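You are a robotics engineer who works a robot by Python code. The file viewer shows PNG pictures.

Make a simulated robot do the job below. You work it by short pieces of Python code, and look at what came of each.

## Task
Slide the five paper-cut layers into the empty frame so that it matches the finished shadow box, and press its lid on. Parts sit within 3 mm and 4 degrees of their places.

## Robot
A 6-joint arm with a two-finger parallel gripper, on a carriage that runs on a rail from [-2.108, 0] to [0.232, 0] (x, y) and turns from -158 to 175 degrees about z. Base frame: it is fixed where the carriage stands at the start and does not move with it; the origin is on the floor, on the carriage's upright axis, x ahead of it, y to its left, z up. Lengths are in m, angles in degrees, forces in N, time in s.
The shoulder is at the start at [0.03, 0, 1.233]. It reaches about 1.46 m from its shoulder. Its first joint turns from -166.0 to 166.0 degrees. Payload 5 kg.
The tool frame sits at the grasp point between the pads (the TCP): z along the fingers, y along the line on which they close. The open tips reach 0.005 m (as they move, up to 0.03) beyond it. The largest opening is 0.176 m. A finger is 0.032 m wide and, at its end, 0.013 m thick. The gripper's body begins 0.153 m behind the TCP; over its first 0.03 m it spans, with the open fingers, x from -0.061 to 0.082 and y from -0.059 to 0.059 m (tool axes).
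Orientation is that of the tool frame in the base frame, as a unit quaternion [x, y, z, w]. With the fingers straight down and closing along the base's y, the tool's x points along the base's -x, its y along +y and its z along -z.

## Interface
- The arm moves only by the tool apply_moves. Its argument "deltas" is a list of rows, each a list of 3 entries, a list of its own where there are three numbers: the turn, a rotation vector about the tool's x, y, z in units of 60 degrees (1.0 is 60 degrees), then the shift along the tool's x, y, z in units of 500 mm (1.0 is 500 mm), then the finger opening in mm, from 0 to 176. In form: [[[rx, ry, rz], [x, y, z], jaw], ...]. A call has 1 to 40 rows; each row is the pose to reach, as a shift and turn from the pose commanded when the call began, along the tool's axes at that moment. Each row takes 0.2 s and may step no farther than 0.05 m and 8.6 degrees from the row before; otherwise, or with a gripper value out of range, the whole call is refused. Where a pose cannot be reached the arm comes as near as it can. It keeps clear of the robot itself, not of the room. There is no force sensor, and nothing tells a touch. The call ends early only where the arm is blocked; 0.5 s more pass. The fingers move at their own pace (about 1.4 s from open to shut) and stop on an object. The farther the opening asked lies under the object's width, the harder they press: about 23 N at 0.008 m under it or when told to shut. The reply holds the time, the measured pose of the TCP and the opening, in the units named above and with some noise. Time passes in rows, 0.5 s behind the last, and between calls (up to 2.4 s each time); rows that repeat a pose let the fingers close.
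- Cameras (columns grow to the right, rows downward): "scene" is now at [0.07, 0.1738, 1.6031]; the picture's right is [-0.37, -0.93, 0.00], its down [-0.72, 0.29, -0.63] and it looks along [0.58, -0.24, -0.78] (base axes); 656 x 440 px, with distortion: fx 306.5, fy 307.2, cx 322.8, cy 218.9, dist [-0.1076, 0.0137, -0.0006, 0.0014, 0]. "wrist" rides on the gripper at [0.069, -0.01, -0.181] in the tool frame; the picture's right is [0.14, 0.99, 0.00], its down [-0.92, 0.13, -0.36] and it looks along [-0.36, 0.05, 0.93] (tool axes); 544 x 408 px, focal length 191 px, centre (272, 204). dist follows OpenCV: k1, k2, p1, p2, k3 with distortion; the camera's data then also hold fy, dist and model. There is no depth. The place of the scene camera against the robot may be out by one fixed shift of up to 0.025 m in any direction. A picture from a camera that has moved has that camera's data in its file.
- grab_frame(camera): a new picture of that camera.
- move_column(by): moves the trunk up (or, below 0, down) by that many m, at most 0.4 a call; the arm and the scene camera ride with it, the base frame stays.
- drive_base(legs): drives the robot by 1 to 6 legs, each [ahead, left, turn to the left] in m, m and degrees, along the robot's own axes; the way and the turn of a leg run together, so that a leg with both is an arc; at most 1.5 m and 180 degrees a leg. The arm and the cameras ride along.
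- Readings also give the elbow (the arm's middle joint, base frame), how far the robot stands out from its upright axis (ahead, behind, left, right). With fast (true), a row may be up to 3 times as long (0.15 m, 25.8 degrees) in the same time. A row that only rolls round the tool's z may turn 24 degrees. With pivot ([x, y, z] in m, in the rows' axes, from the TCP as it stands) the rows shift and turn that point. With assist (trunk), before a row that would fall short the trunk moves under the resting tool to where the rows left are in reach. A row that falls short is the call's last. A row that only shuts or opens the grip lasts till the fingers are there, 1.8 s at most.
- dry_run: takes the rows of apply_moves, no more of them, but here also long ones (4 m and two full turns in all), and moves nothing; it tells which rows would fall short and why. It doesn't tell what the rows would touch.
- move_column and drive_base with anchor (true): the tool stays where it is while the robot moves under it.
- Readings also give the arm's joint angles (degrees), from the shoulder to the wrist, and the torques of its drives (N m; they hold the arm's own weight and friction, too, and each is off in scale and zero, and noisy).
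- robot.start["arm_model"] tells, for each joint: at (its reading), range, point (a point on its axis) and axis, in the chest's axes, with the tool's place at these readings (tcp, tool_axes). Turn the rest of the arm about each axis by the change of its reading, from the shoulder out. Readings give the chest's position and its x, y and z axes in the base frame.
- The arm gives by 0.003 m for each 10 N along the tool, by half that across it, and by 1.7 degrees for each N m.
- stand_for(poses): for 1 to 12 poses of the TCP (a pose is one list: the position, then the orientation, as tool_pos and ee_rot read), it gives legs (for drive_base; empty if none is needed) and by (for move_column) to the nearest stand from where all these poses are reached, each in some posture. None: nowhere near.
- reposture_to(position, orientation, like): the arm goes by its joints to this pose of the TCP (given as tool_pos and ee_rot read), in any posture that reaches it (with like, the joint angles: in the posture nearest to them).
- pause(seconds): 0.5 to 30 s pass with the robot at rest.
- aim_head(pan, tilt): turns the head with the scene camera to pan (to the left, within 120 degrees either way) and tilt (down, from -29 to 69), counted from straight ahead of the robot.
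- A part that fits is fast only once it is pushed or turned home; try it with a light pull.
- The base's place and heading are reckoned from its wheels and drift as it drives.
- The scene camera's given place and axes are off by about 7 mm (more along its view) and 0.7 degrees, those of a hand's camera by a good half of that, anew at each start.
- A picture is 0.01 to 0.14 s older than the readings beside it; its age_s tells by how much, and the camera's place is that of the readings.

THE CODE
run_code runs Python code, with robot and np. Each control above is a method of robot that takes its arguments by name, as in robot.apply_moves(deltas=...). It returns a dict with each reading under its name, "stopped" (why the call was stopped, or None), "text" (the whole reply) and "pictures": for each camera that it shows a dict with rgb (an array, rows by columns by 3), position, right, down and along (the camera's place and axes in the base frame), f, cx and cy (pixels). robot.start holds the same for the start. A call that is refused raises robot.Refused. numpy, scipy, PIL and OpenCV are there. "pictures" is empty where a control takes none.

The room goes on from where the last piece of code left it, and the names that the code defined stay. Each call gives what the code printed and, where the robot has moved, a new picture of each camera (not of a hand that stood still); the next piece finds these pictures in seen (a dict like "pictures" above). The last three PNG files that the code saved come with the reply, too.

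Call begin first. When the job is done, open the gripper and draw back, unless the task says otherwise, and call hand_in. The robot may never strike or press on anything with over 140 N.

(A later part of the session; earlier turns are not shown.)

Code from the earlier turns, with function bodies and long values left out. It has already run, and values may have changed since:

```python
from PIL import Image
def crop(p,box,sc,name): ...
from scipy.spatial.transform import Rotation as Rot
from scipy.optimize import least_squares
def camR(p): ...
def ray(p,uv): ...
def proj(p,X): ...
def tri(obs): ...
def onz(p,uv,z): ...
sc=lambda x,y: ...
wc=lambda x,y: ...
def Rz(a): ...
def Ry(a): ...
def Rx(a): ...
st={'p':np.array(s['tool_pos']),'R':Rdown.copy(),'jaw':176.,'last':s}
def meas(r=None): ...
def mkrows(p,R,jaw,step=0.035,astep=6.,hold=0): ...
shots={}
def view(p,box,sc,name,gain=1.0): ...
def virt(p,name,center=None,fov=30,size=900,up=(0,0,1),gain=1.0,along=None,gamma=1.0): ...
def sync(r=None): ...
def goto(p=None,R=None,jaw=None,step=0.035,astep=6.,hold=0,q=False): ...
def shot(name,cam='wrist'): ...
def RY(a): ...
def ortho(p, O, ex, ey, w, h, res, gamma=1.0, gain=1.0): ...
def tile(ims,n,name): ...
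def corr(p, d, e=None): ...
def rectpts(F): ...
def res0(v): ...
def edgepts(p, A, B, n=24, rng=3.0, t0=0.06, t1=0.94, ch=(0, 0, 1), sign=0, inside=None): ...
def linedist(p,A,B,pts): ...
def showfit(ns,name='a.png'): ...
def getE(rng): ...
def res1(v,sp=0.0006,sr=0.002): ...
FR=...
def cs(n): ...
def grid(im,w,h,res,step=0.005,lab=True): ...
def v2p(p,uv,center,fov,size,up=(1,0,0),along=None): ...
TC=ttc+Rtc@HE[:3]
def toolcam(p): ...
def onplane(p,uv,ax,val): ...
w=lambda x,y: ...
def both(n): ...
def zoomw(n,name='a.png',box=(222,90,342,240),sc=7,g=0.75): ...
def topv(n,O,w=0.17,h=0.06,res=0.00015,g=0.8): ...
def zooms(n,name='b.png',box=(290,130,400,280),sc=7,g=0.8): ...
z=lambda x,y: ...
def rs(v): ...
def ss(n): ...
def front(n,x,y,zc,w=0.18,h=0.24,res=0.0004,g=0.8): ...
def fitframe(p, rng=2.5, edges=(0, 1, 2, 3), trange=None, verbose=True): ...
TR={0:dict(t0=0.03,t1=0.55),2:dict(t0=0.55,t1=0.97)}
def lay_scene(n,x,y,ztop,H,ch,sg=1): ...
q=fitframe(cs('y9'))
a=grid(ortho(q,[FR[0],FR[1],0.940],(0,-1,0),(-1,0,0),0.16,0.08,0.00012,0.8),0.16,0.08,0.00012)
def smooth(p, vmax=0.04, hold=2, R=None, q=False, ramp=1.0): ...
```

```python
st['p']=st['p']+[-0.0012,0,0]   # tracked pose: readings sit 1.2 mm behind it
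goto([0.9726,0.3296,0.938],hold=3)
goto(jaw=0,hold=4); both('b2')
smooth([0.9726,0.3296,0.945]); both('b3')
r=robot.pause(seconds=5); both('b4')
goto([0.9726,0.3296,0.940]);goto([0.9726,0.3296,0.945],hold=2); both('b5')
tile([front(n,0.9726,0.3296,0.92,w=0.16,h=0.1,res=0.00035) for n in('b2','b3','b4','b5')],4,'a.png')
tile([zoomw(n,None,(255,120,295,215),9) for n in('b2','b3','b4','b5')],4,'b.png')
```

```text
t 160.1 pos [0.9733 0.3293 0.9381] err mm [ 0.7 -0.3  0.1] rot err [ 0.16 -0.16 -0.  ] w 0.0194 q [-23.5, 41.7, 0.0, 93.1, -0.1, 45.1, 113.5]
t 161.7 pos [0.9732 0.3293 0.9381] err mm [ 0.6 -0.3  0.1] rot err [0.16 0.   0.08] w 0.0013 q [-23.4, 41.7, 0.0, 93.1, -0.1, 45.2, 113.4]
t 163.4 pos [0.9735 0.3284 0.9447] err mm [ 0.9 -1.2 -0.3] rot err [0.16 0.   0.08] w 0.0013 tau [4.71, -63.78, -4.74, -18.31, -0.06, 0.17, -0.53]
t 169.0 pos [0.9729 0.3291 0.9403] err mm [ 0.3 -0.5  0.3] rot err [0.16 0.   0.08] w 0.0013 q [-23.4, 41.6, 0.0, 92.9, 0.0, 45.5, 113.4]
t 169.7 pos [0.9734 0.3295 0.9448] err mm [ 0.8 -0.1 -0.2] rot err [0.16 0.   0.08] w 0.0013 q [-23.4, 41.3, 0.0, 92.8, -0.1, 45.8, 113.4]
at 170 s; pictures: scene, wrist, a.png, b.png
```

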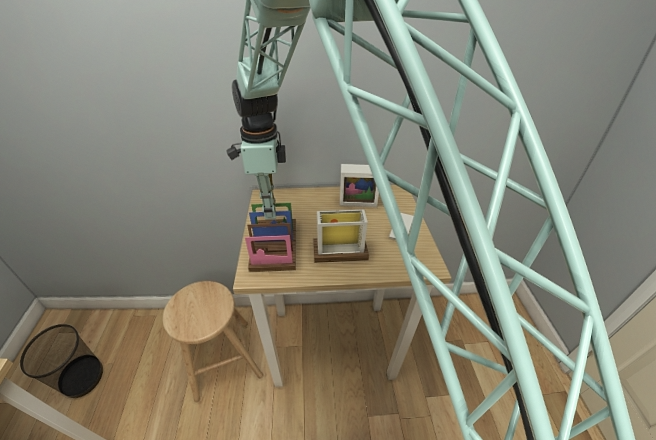

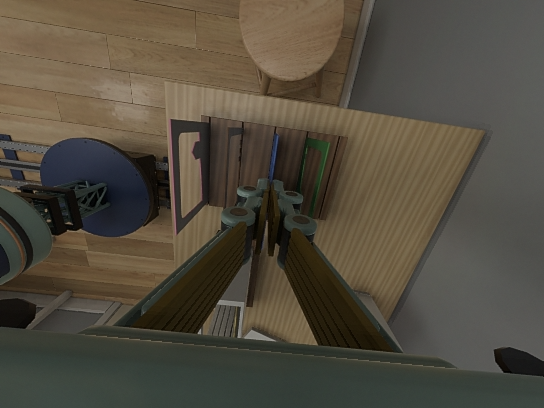

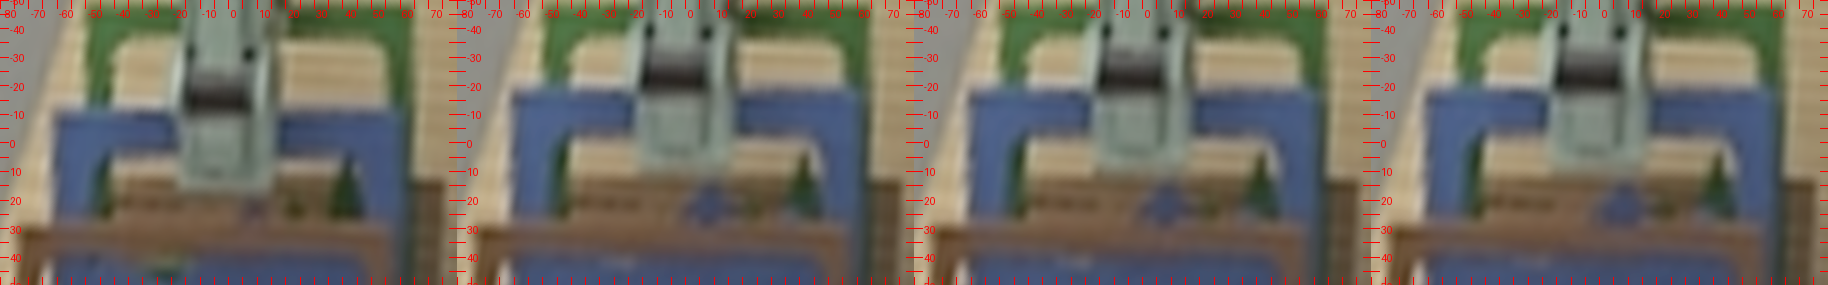

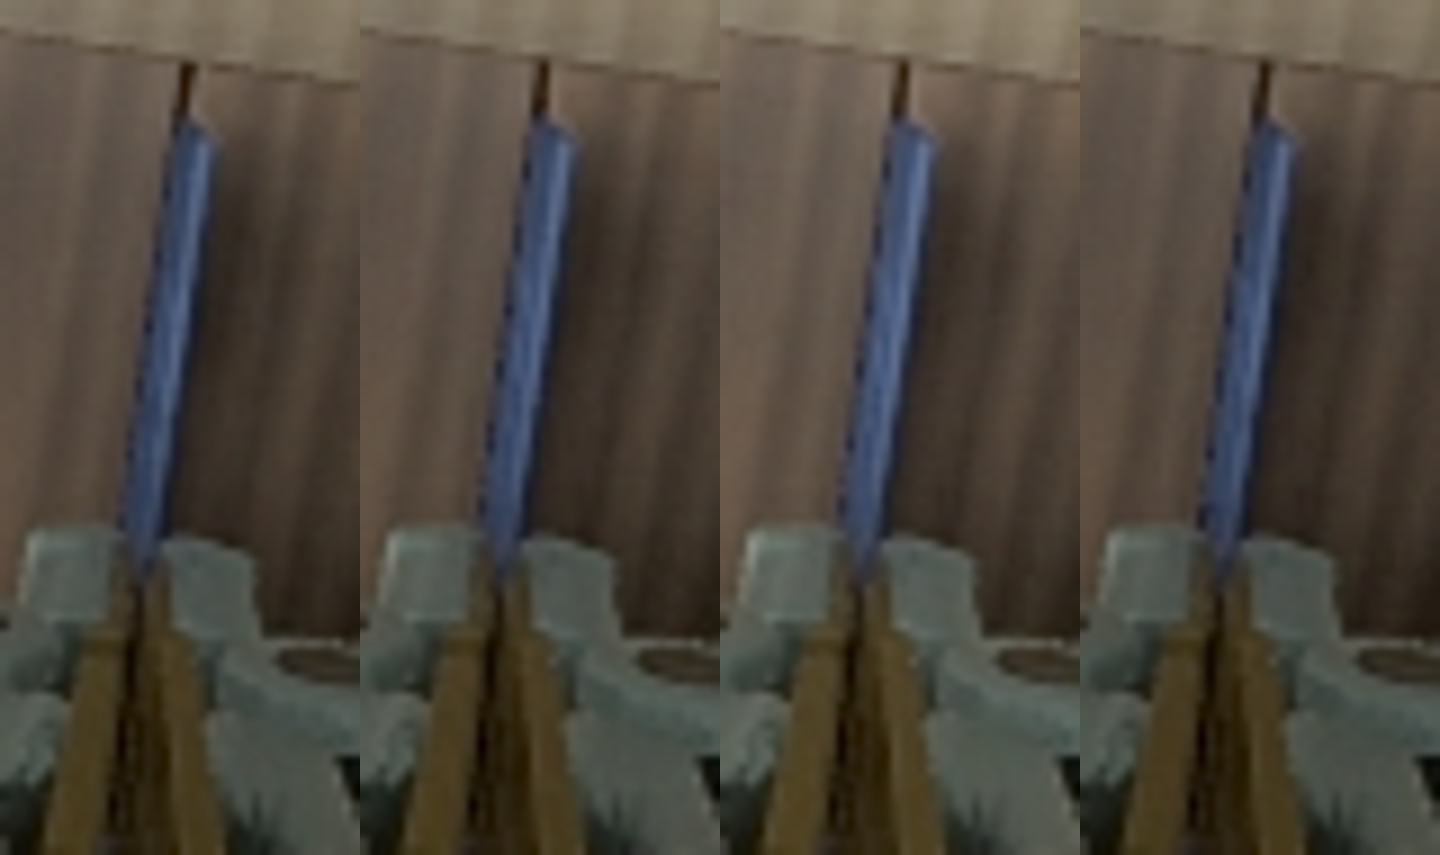

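```python
def inhand(ns,name='a.png'):
    tile([front(n,shots[n]['cp'][0],shots[n]['cp'][1],shots[n]['cp'][2]-0.06,w=0.16,h=0.19) for n in ns],len(ns),name)
smooth([0.9726,0.3296,0.985],vmax=0.025); both('b6')
smooth([0.9726,0.3296,1.03],vmax=0.025); both('b7')
inhand(['b5','b6','b7'])
tile([zoomw(n,None,(255,120,295,215),9) for n in('b5','b6','b7')],3,'b.png')
```

```text
t 173.0 pos [0.9736 0.3302 0.9843] err mm [ 1.   0.6 -0.7] rot err [ 0.16 -0.16 -0.  ] w 0.0013 tau [3.96, -62.34, -4.72, -19.32, 0.01, 0.24, -0.44]
t 176.5 pos [0.9723 0.3281 1.0308] err mm [-0.3 -1.5  0.8] rot err [ 0.16 -0.16 -0.  ] w 0.0013 tau [4.02, -61.62, -5.34, -19.62, -0.02, 0.5, -0.53]
at 177 s; pictures: scene, wrist, a.png, b.png
```

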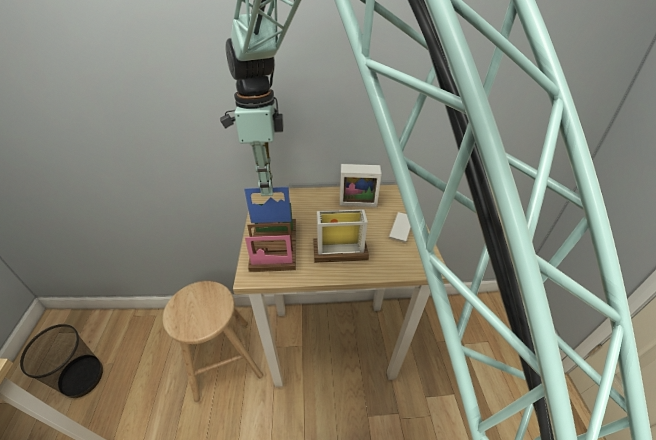

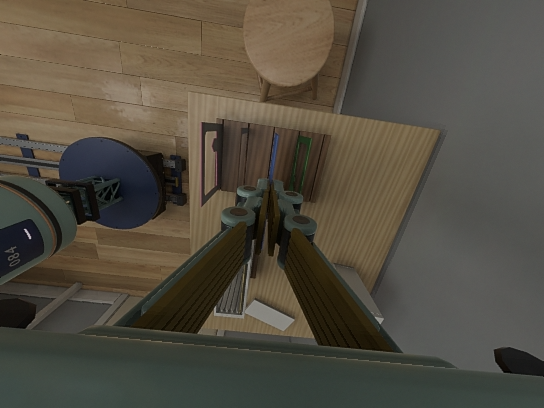

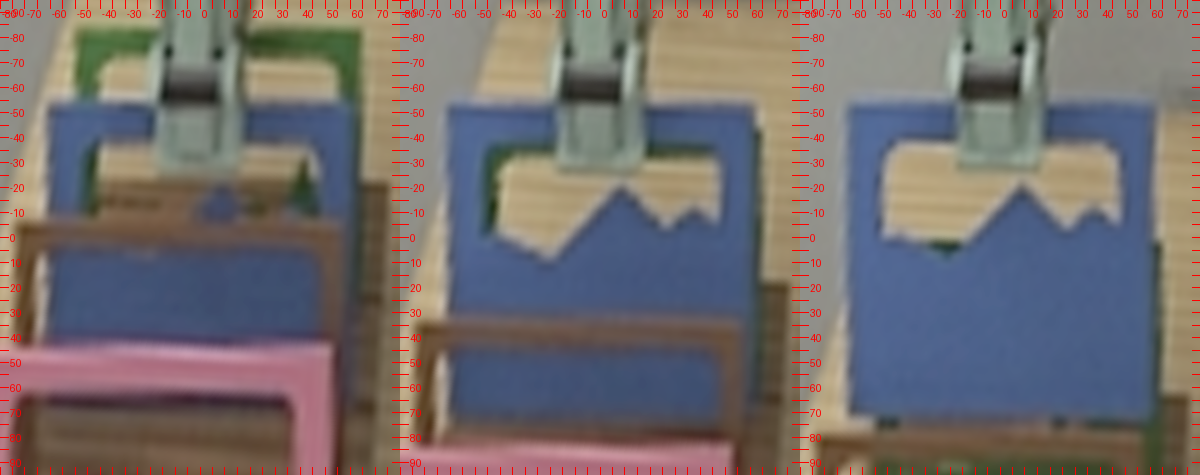

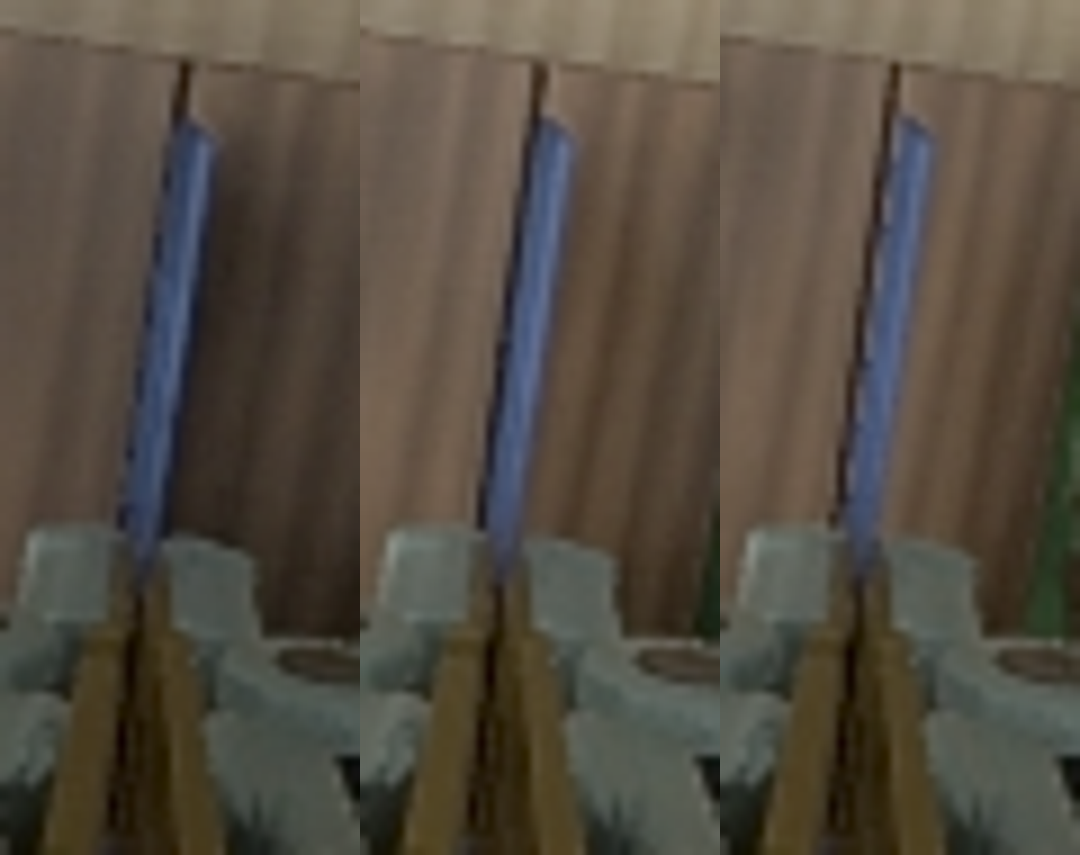

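```python
smooth([0.9726,0.3296,1.10],vmax=0.025); both('b8')
smooth([0.9428,0.1204,1.10],vmax=0.035); both('b9')
inhand(['b7','b8','b9'])
```

```text
t 181.0 pos [0.9738 0.3284 1.0987] err mm [ 1.2 -1.2 -1.3] rot err [ 0.16 -0.16 -0.  ] w 0.0013 tau [2.56, -59.81, -6.94, -22.5, 0.03, 0.39, -0.64]
t 188.7 pos [0.9442 0.1202 1.1009] err mm [ 1.4 -0.2  0.9] rot err [ 0.16 -0.16 -0.  ] w 0.0013 tau [4.37, -51.62, -5.53, -19.23, -0.29, 0.15, -0.43]
at 189 s; pictures: scene, wrist, a.png
```

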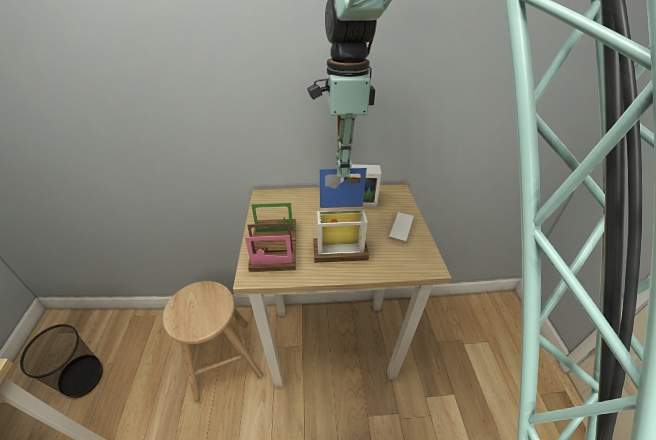

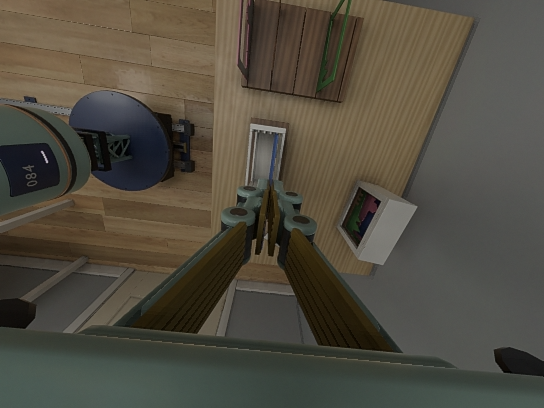

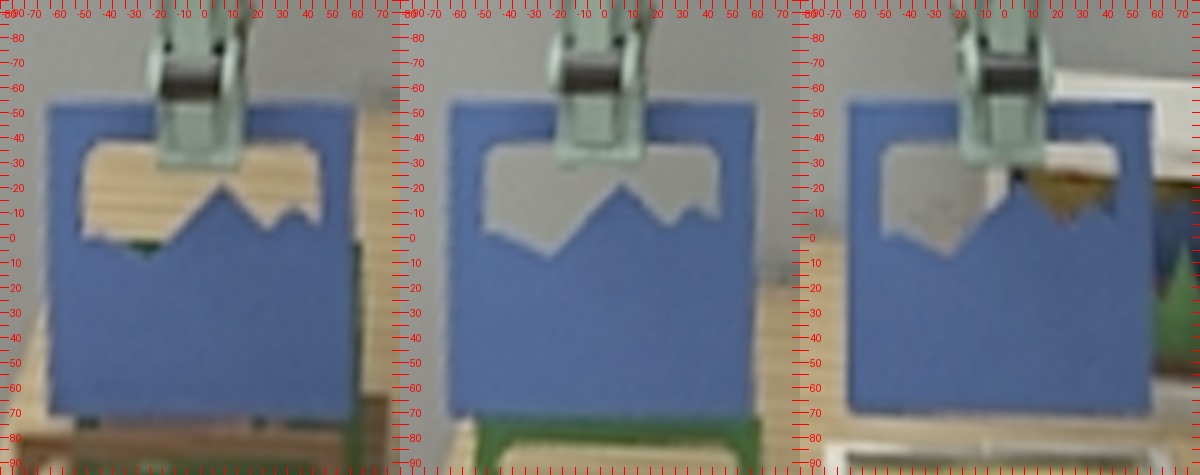

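```python
def align(n,x,ztop,ch,sg=1):
    p=ss(n); y=FR[1]; ks=[]
    for yy in(y+0.061,y-0.061):
        A=np.array([x,yy,ztop-0.004]);B=np.array([x,yy,ztop-0.120])
        pts=edgepts(p,A,B,n=30,rng=1.5,ch=ch,sign=sg,inside=np.array([x,y,ztop-0.06]))
        if len(pts)<6: print('few points'); ks.append([np.nan,np.nan]); continue
        X=np.array([onplane(p,uv,0,x) for uv in pts]); k=least_squares(lambda k:(np.polyval(k,X[:,2]-0.944)-X[:,1]+y)/0.0003,[0,yy-y],loss='soft_l1').x; ks.append(k)
        print(' edge at rim height %.2f mm, slope %.2f deg, n %d, sd %.2f'%(k[1]*1000,np.degrees(k[0]),len(X),1000*np.std(np.polyval(k,X[:,2]-0.944)-X[:,1]+y)))
    C=rectpts(FR); fe=[]
    for i in (1,3):
        pts=edgepts(p,C[i],C[(i+1)%4],n=12,rng=2,sign=1,inside=C.mean(0),ch=(-0.3,0,1.3)); fe.append(np.mean([onplane(p,uv,2,0.944)[1]-y for uv in pts]))
    print(' frame edges',np.round(np.array(fe)*1000,2),' layer centre - frame centre (y, mm): %.2f'%(1000*((ks[0][1]+ks[1][1])/2-np.mean(fe))))
    q=fitframe(cs(n),edges=(0,2,3),trange=TR); print(' cam',q['position'],'-> TCP about',q['position']-st['R']@TC)
    a=grid(ortho(q,[FR[0],FR[1]+0.04,0.946],(0,-1,0),(-1,0,0),0.08,0.08,0.0001,0.8),0.08,0.08,0.0001)
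    b=grid(ortho(p,[x,FR[1],0.975],(0,-1,0),(0,0,-1),0.16,0.128,0.00016,0.8),0.16,0.128,0.00016)
    h=min(len(a),len(b)); Image.fromarray(np.hstack([a[:h],b[:h]])).save('a.png')
smooth([0.9428,0.1204,1.082],vmax=0.025,hold=3); both('b10')
align('b10',0.9428,1.075,(-1,0,1))
```

```text
t 191.2 pos [0.9451 0.1191 1.0808] err mm [ 2.3 -1.3 -1.2] rot err [ 0.16 -0.16 -0.  ] w 0.0013 tau [3.28, -52.34, -6.2, -21.1, 0.05, 0.24, -0.44]
 edge at rim height 61.85 mm, slope -0.20 deg, n 30, sd 0.09
 edge at rim height -60.85 mm, slope -0.08 deg, n 30, sd 0.28
 frame edges [-69.81  69.8 ]  layer centre - frame centre (y, mm): 0.50
cam corr mm [0.64 0.18 0.57] deg [ 0.01 -0.04 -0.04] rms 0.39
 cam [0.9392 0.1857 1.259 ] -> TCP about [0.9448 0.1205 1.0818]
at 191 s; pictures: scene, wrist, a.png
```

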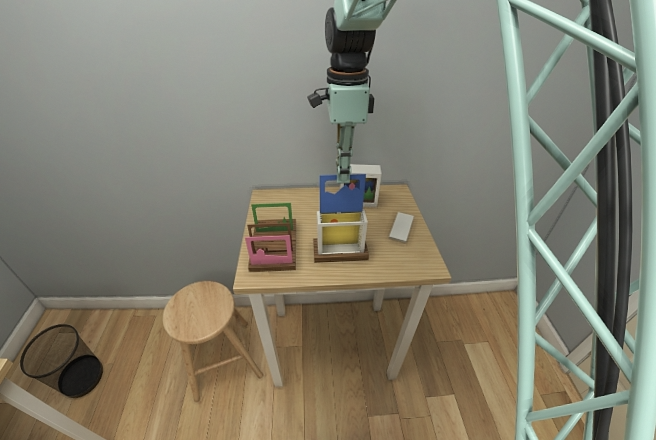

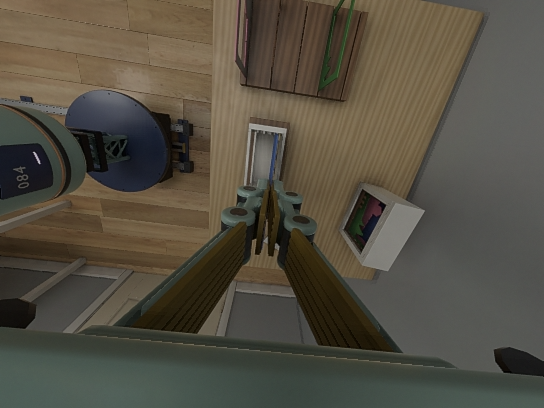

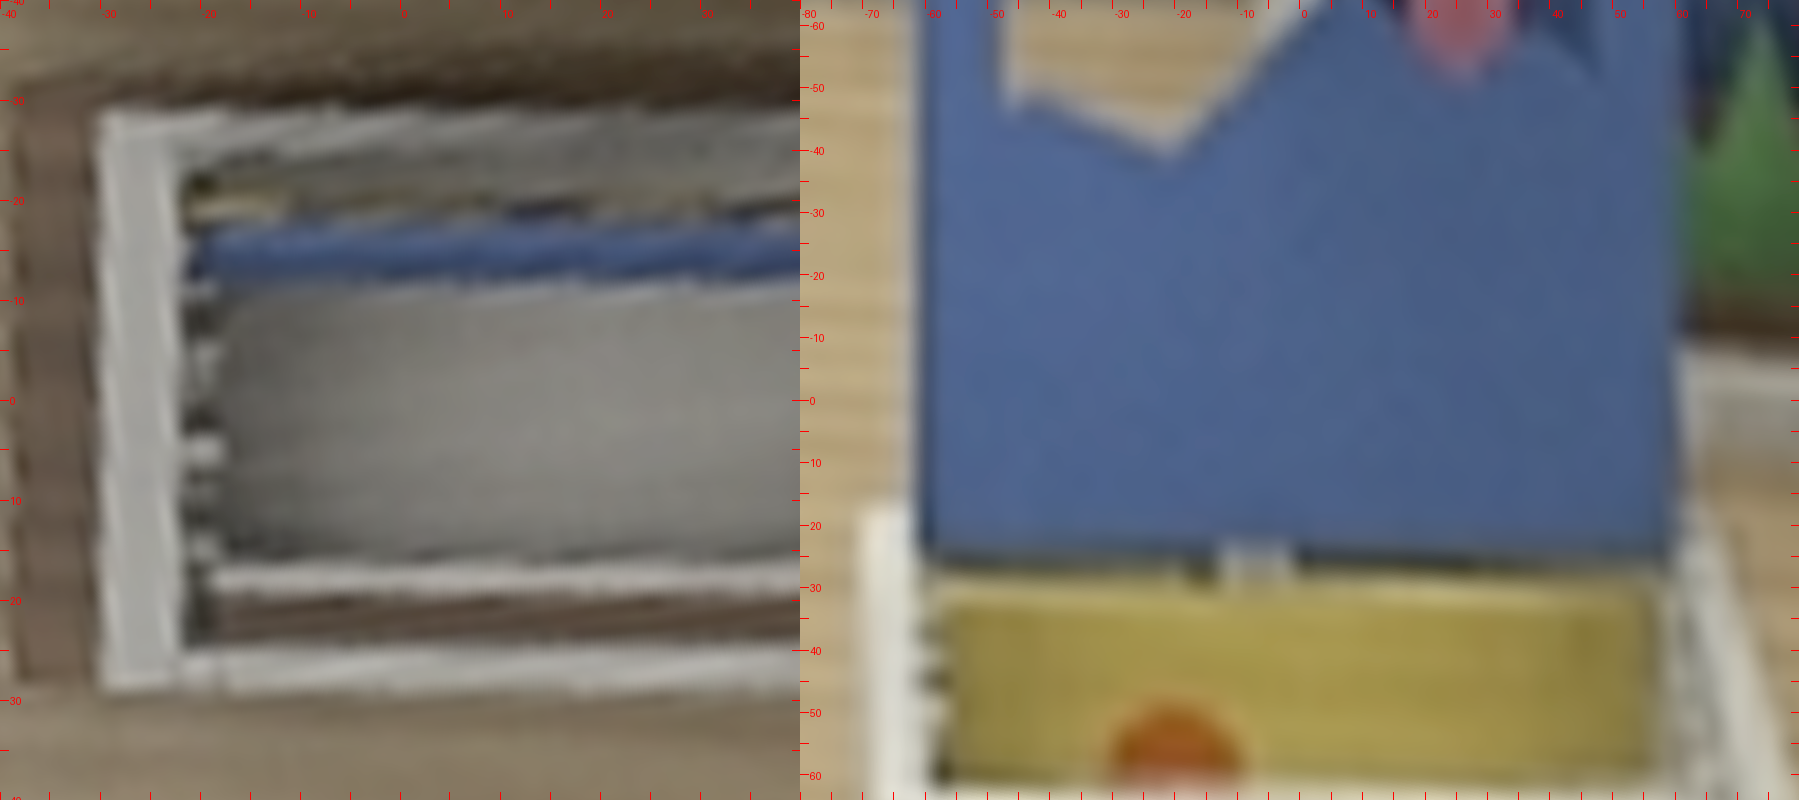

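```python
smooth(st['p']+[-0.0026,-0.0003,0],hold=3); both('b11')
align('b11',0.9428,1.075,(-1,0,1))
```

```text
t 193.1 pos [0.9406 0.1208 1.0813] err mm [ 0.4  0.7 -0.7] rot err [ 0.16 -0.16 -0.  ] w 0.0013 tau [3.08, -51.05, -4.13, -21.07, 0.06, 0.22, -0.39]
 edge at rim height 61.95 mm, slope -0.30 deg, n 30, sd 0.11
 edge at rim height -61.40 mm, slope -0.02 deg, n 30, sd 0.32
 frame edges [-69.73  69.82]  layer centre - frame centre (y, mm): 0.23
cam corr mm [-0.39  0.01  0.52] deg [-0.01  0.03 -0.06] rms 0.41
 cam [0.9363 0.1854 1.2598] -> TCP about [0.9419 0.1202 1.0827]
at 193 s; pictures: scene, wrist, a.png
```

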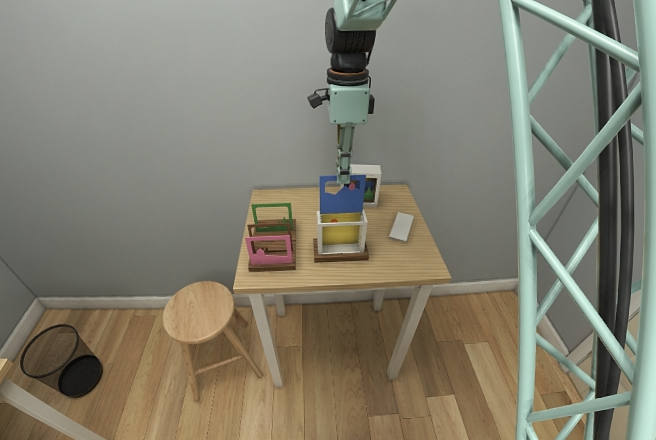

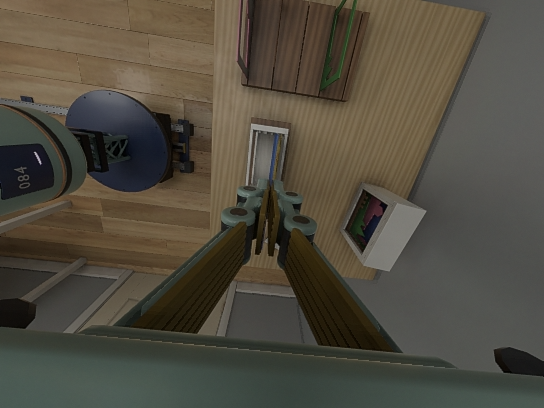

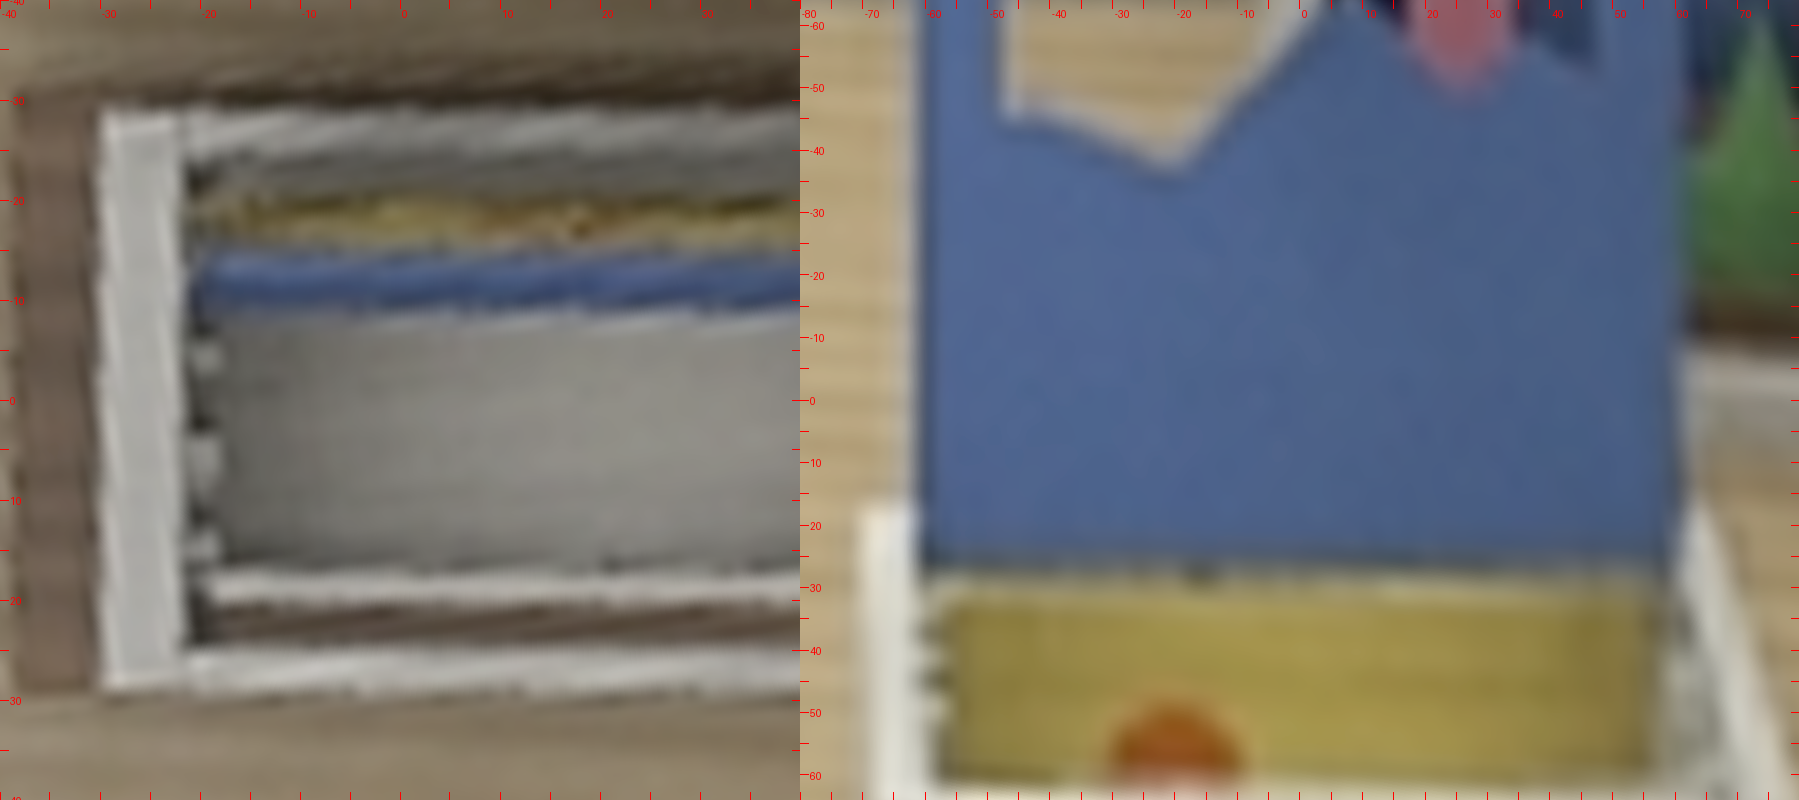

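```python
smooth(st['p']+[0,0,-0.022],vmax=0.015); both('b12')
inhand(['b11','b12'])
tile([zoomw(n,None,(245,110,305,215),8) for n in('b11','b12')],2,'b.png')
```

```text
t 196.2 pos [0.9422 0.1211 1.0589] err mm [ 2.   1.  -1.1] rot err [ 0.16 -0.16  0.08] w 0.0013 tau [3.49, -52.68, -5.24, -19.66, 0.19, 0.39, -0.47]
at 196 s; pictures: scene, wrist, a.png, b.png
```

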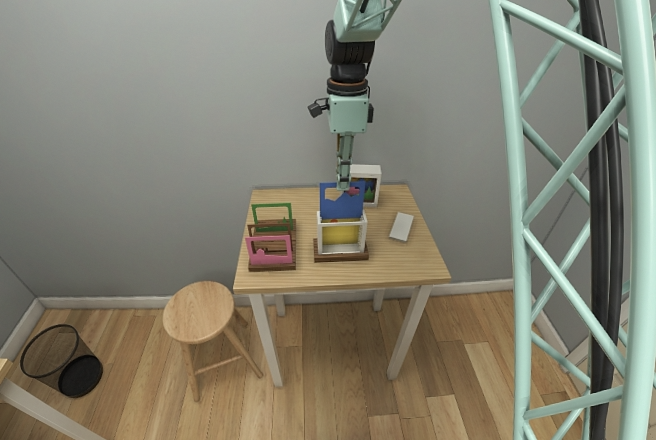

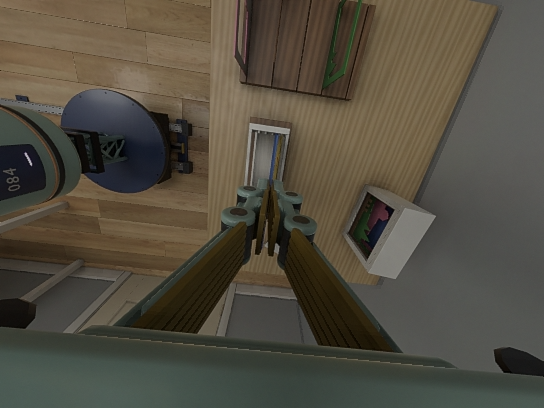

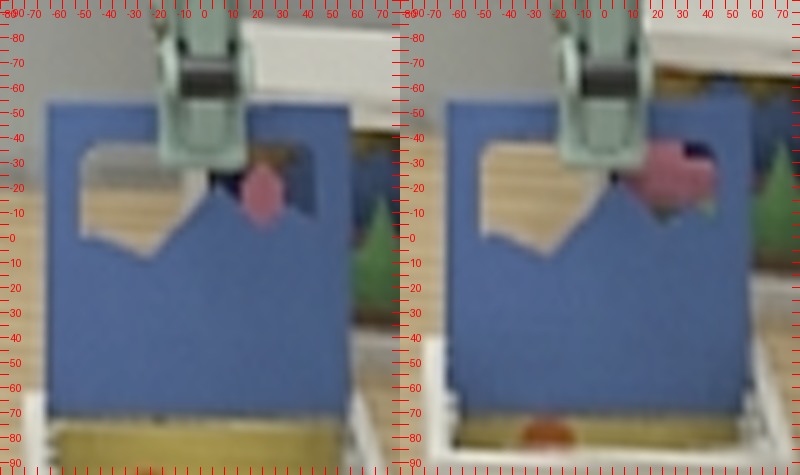

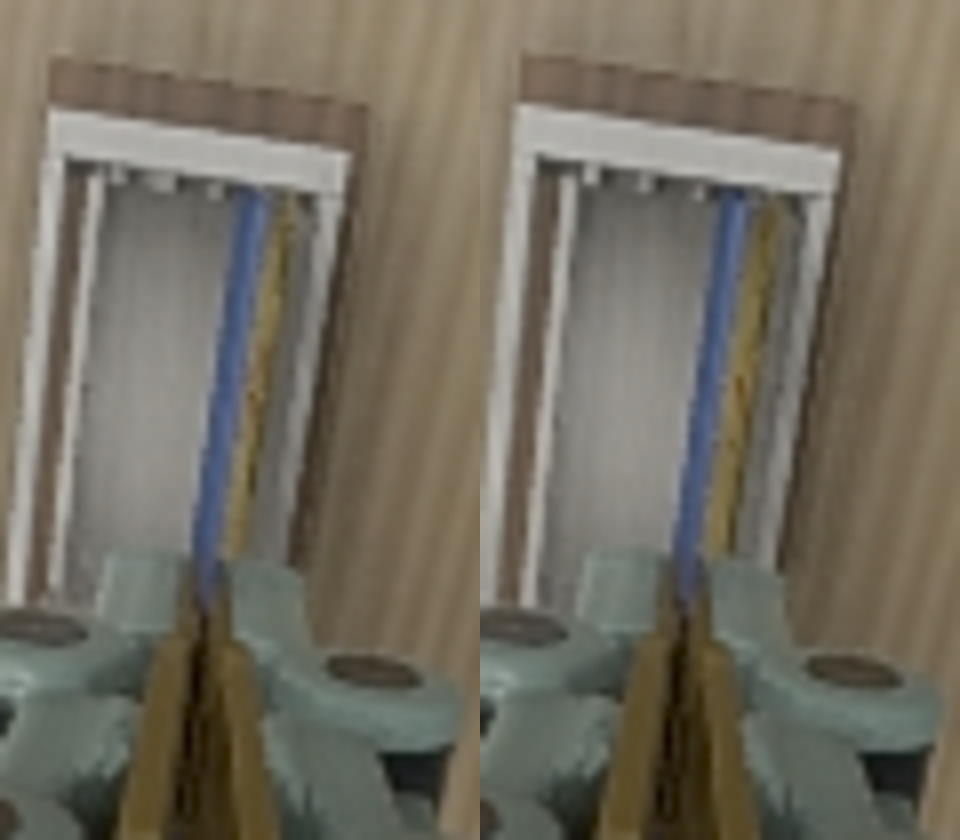

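```python
smooth([st['p'][0]+0.0006,st['p'][1],0.970],vmax=0.025); both('b13')
goto(jaw=12,hold=2)
goto(st['p']+[0,0,0.025],step=0.01)
def inspect(n):
    goto([0.925,0.055,0.995],jaw=80,hold=3); both(n)
    q=fitframe(cs(n)); print('TCP by camera minus tracked',(q['position']-st['R']@TC-st['p'])*1000)
    a=grid(ortho(q,[FR[0],FR[1],0.939],(0,-1,0),(-1,0,0),0.16,0.08,0.00012,0.8),0.16,0.08,0.00012); Image.fromarray(a).save('a.png')
inspect('b14')
tile([front(n,0.9428,0.1203,0.90,h=0.2) for n in('b13','b14')],2,'b.png')
```

```text
t 201.5 pos [0.9419 0.1208 0.9696] err mm [ 1.1  0.7 -0.4] rot err [ 0.16 -0.16 -0.  ] w 0.0013 tau [3.82, -55.95, -4.78, -18.84, 0.13, 0.52, -0.33]
t 202.5 pos [0.9431 0.1206 0.9715] err mm [2.3 0.5 1.5] rot err [ 0.08 -0.24  0.08] w 0.0117 q [-9.4, 33.8, 0.0, 105.2, 0.0, 40.8, 99.4]
t 203.5 pos [0.9412 0.1195 0.9964] err mm [ 0.4 -0.6  1.4] rot err [ 0.08 -0.24 -0.  ] w 0.0121 q [-9.4, 32.4, 0.0, 104.3, -0.1, 43.1, 99.4]
t 204.5 pos [0.9257 0.0546 0.9953] err mm [ 0.7 -0.4  0.3] rot err [ 0.16 -0.16 -0.  ] w 0.0805 q [-4.3, 30.9, 0.0, 107.5, 0.4, 41.5, 94.0]
cam corr mm [-0.54 -0.18  0.6 ] deg [-0.    0.03 -0.01] rms 0.39
TCP by camera minus tracked [ 1.4207 -0.8581  0.1215]
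at 205 s; pictures: scene, wrist, a.png, b.png
```

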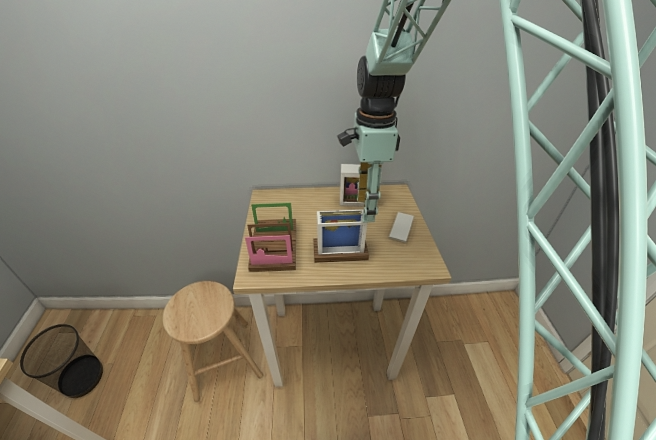

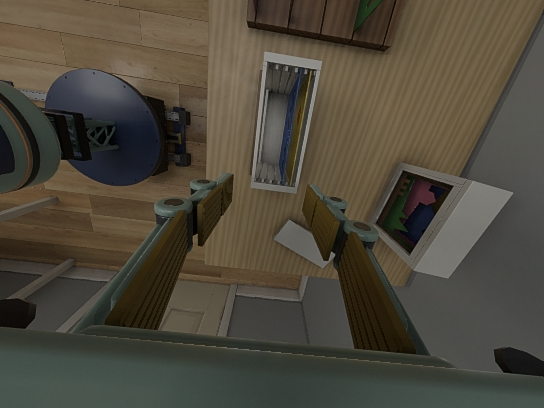

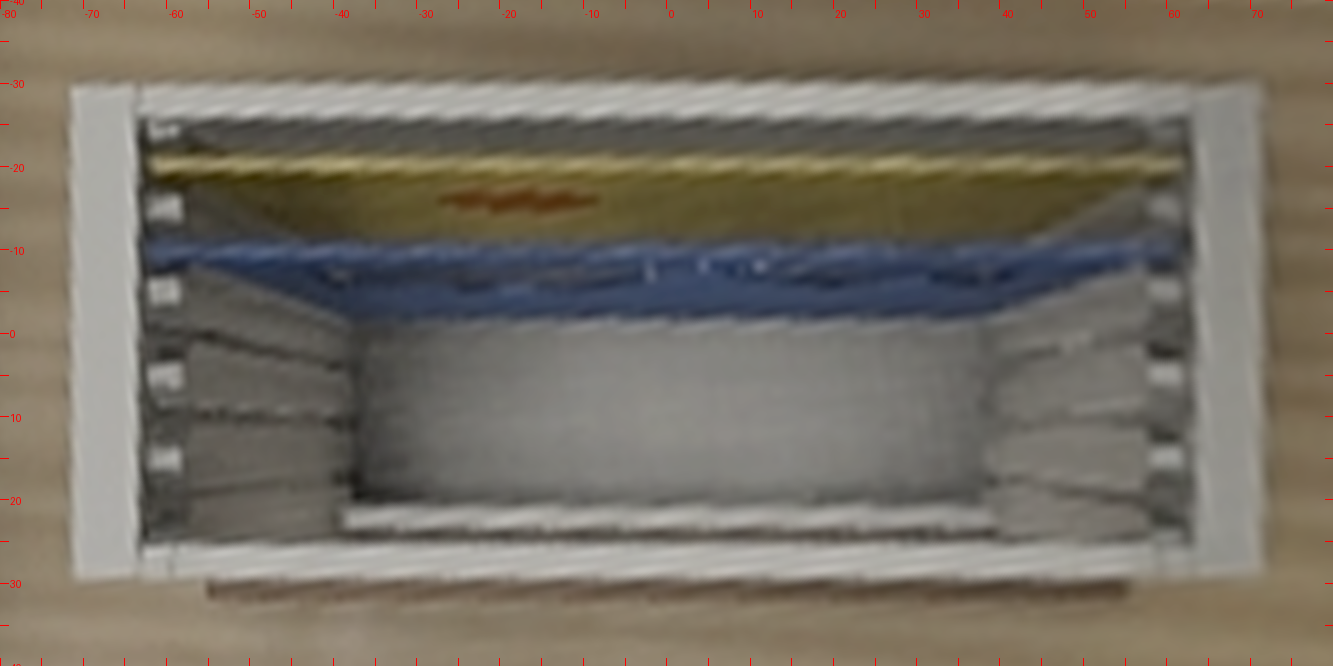

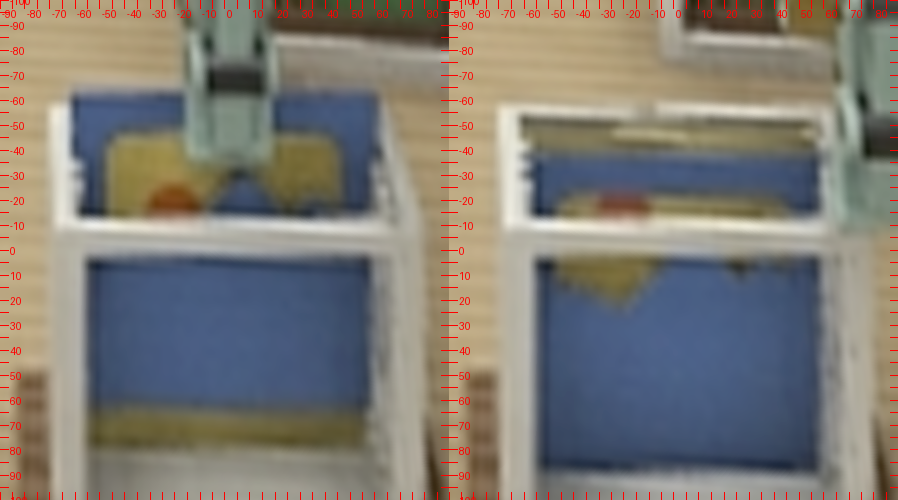

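```python
st['p']=st['p']+[0.0012,0,0]
goto([0.8765,0.3296,1.0],jaw=20,hold=2)
goto([0.8765,0.3296,0.962],hold=3); both('p0')
goto([0.8765,0.3296,0.941],step=0.012,hold=3); both('p1')
tile([topv(n,[0.8765,0.3296,0.9313]) for n in('p0','p1')],1,'a.png')
```

```text
t 206.7 pos [0.877  0.331  0.9997] err mm [ 0.5  1.4 -0.3] rot err [-0.32 -0.   -0.  ] w 0.0196 q [-26.6, 32.4, 0.0, 103.7, -0.3, 44.1, 116.8]
t 207.8 pos [0.8751 0.3306 0.9615] err mm [-1.4  1.  -0.5] rot err [-0.    0.16 -0.16] w 0.0201 q [-26.4, 34.6, 0.0, 105.1, 0.1, 40.4, 116.4]
t 208.9 pos [0.8759 0.329  0.941 ] err mm [-0.6 -0.6  0. ] rot err [-0.    0.16 -0.16] w 0.0198 q [-26.4, 35.8, 0.0, 105.9, 0.1, 38.4, 116.3]
at 209 s; pictures: scene, wrist, a.png
```

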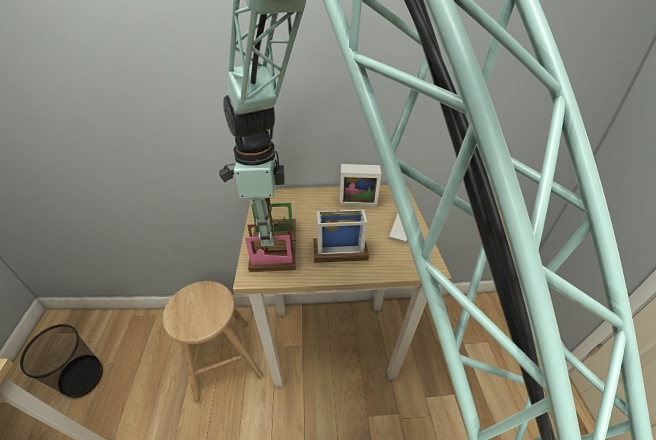

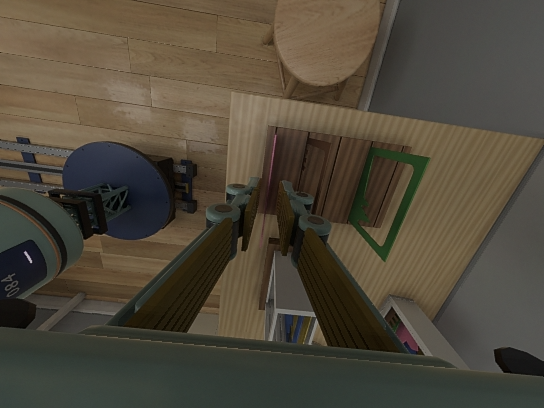

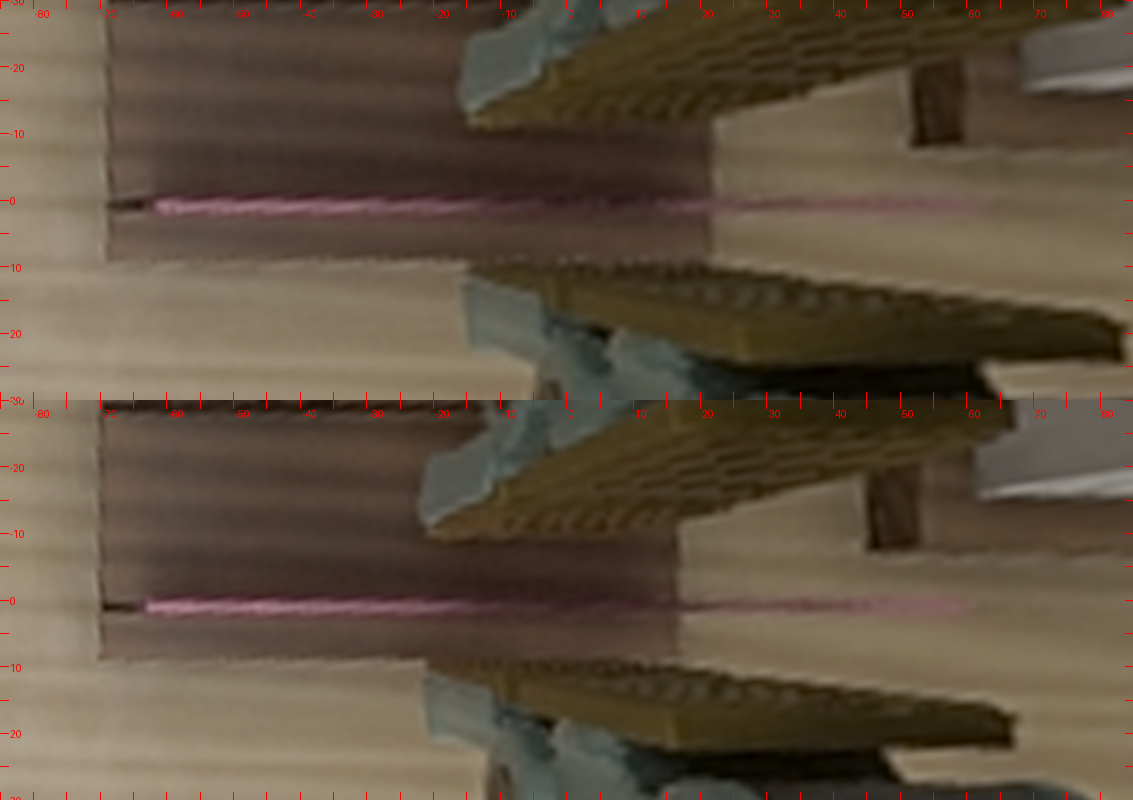

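```python
goto(jaw=0,hold=4); both('p2')
smooth([0.8765,0.3296,0.985],vmax=0.025); both('p3')
smooth([0.8765,0.3296,1.10],vmax=0.025); both('p4')
inhand(['p2','p3','p4'])
tile([zoomw(n,None,(255,120,295,215),9) for n in('p2','p3','p4')],3,'b.png')
```

```text
t 210.5 pos [0.8759 0.3289 0.941 ] err mm [-0.6 -0.7  0. ] rot err [ 0.    0.   -0.16] w 0.0013 q [-26.4, 35.8, 0.0, 105.9, 0.1, 38.3, 116.3]
t 213.8 pos [0.8762 0.3294 0.9844] err mm [-0.3 -0.2 -0.6] rot err [-0.    0.16 -0.16] w 0.0013 tau [3.97, -56.31, -6.06, -17.94, 0.14, 0.43, -0.59]
t 220.1 pos [0.8762 0.3298 1.1009] err mm [-0.3  0.2  0.9] rot err [-0.    0.16 -0.16] w 0.0013 tau [2.68, -50.26, -5.55, -19.41, 0.0, 0.42, -0.54]
at 220 s; pictures: scene, wrist, a.png, b.png
```

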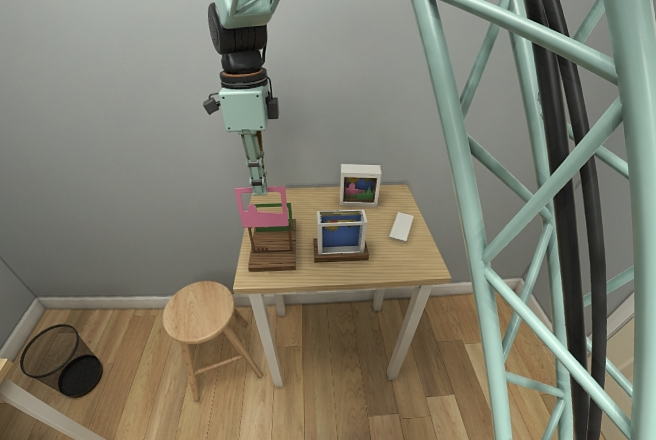

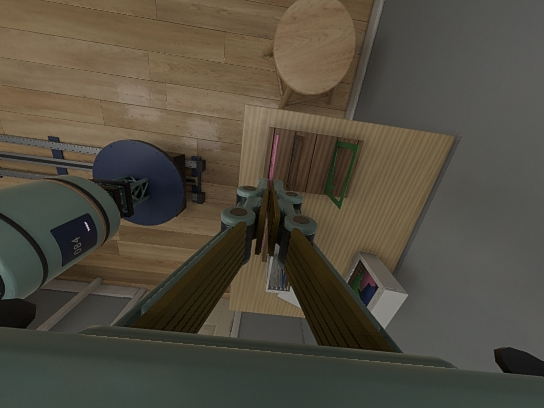

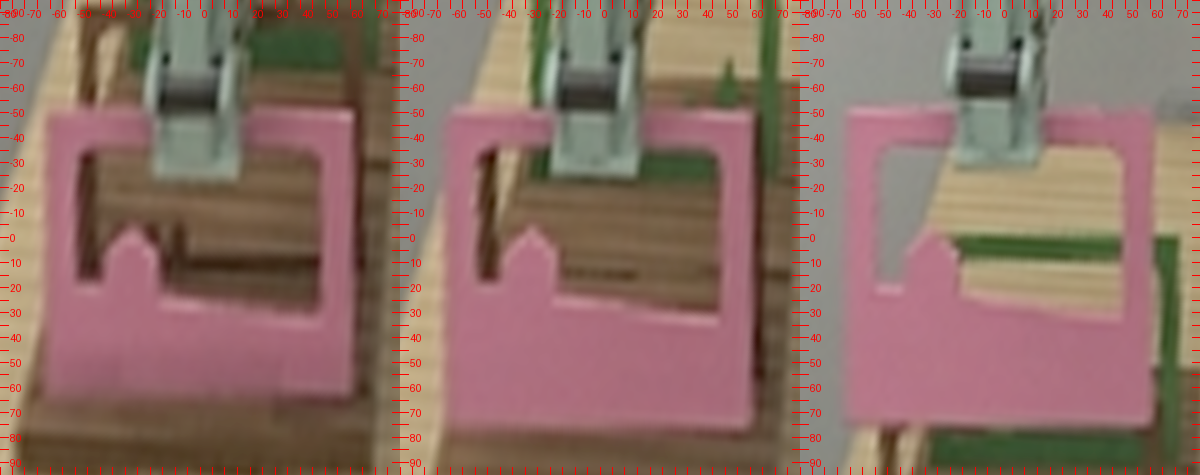

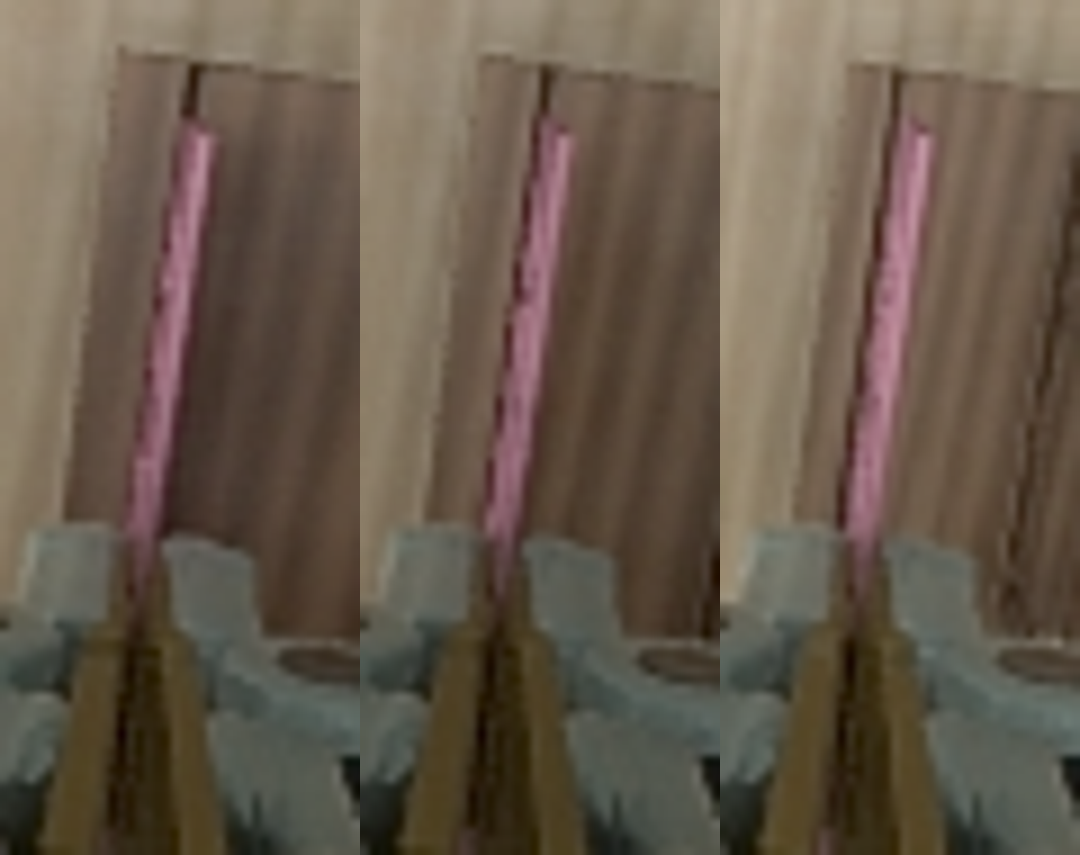

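```python
smooth([0.9320,0.1202,1.10],vmax=0.035); both('p5')
smooth([0.9320,0.1202,1.085],vmax=0.025,hold=3); both('p6')
align('p6',0.9328,1.075,(1,-1.4,0.6))
inhand(['p4','p5','p6'],'b.png')
```

```text
t 227.8 pos [0.9328 0.1212 1.0992] err mm [ 0.8  1.  -0.8] rot err [-0.    0.16 -0.16] w 0.0013 tau [3.45, -51.71, -4.99, -20.49, -0.05, 0.28, -0.26]
t 230.3 pos [0.9319 0.1184 1.0863] err mm [-0.1 -1.8  1.3] rot err [-0.    0.16 -0.16] w 0.0013 tau [4.27, -51.25, -5.24, -20.05, -0.23, 0.48, -0.61]
 edge at rim height 60.99 mm, slope 0.35 deg, n 30, sd 0.26
 edge at rim height -61.14 mm, slope -0.56 deg, n 30, sd 0.42
 frame edges [-69.99  70.13]  layer centre - frame centre (y, mm): -0.15
cam corr mm [ 0.23 -1.18  1.03] deg [-0.07 -0.02  0.01] rms 0.42
 cam [0.9277 0.1846 1.2634] -> TCP about [0.9333 0.1194 1.0863]
at 230 s; pictures: scene, wrist, a.png, b.png
```

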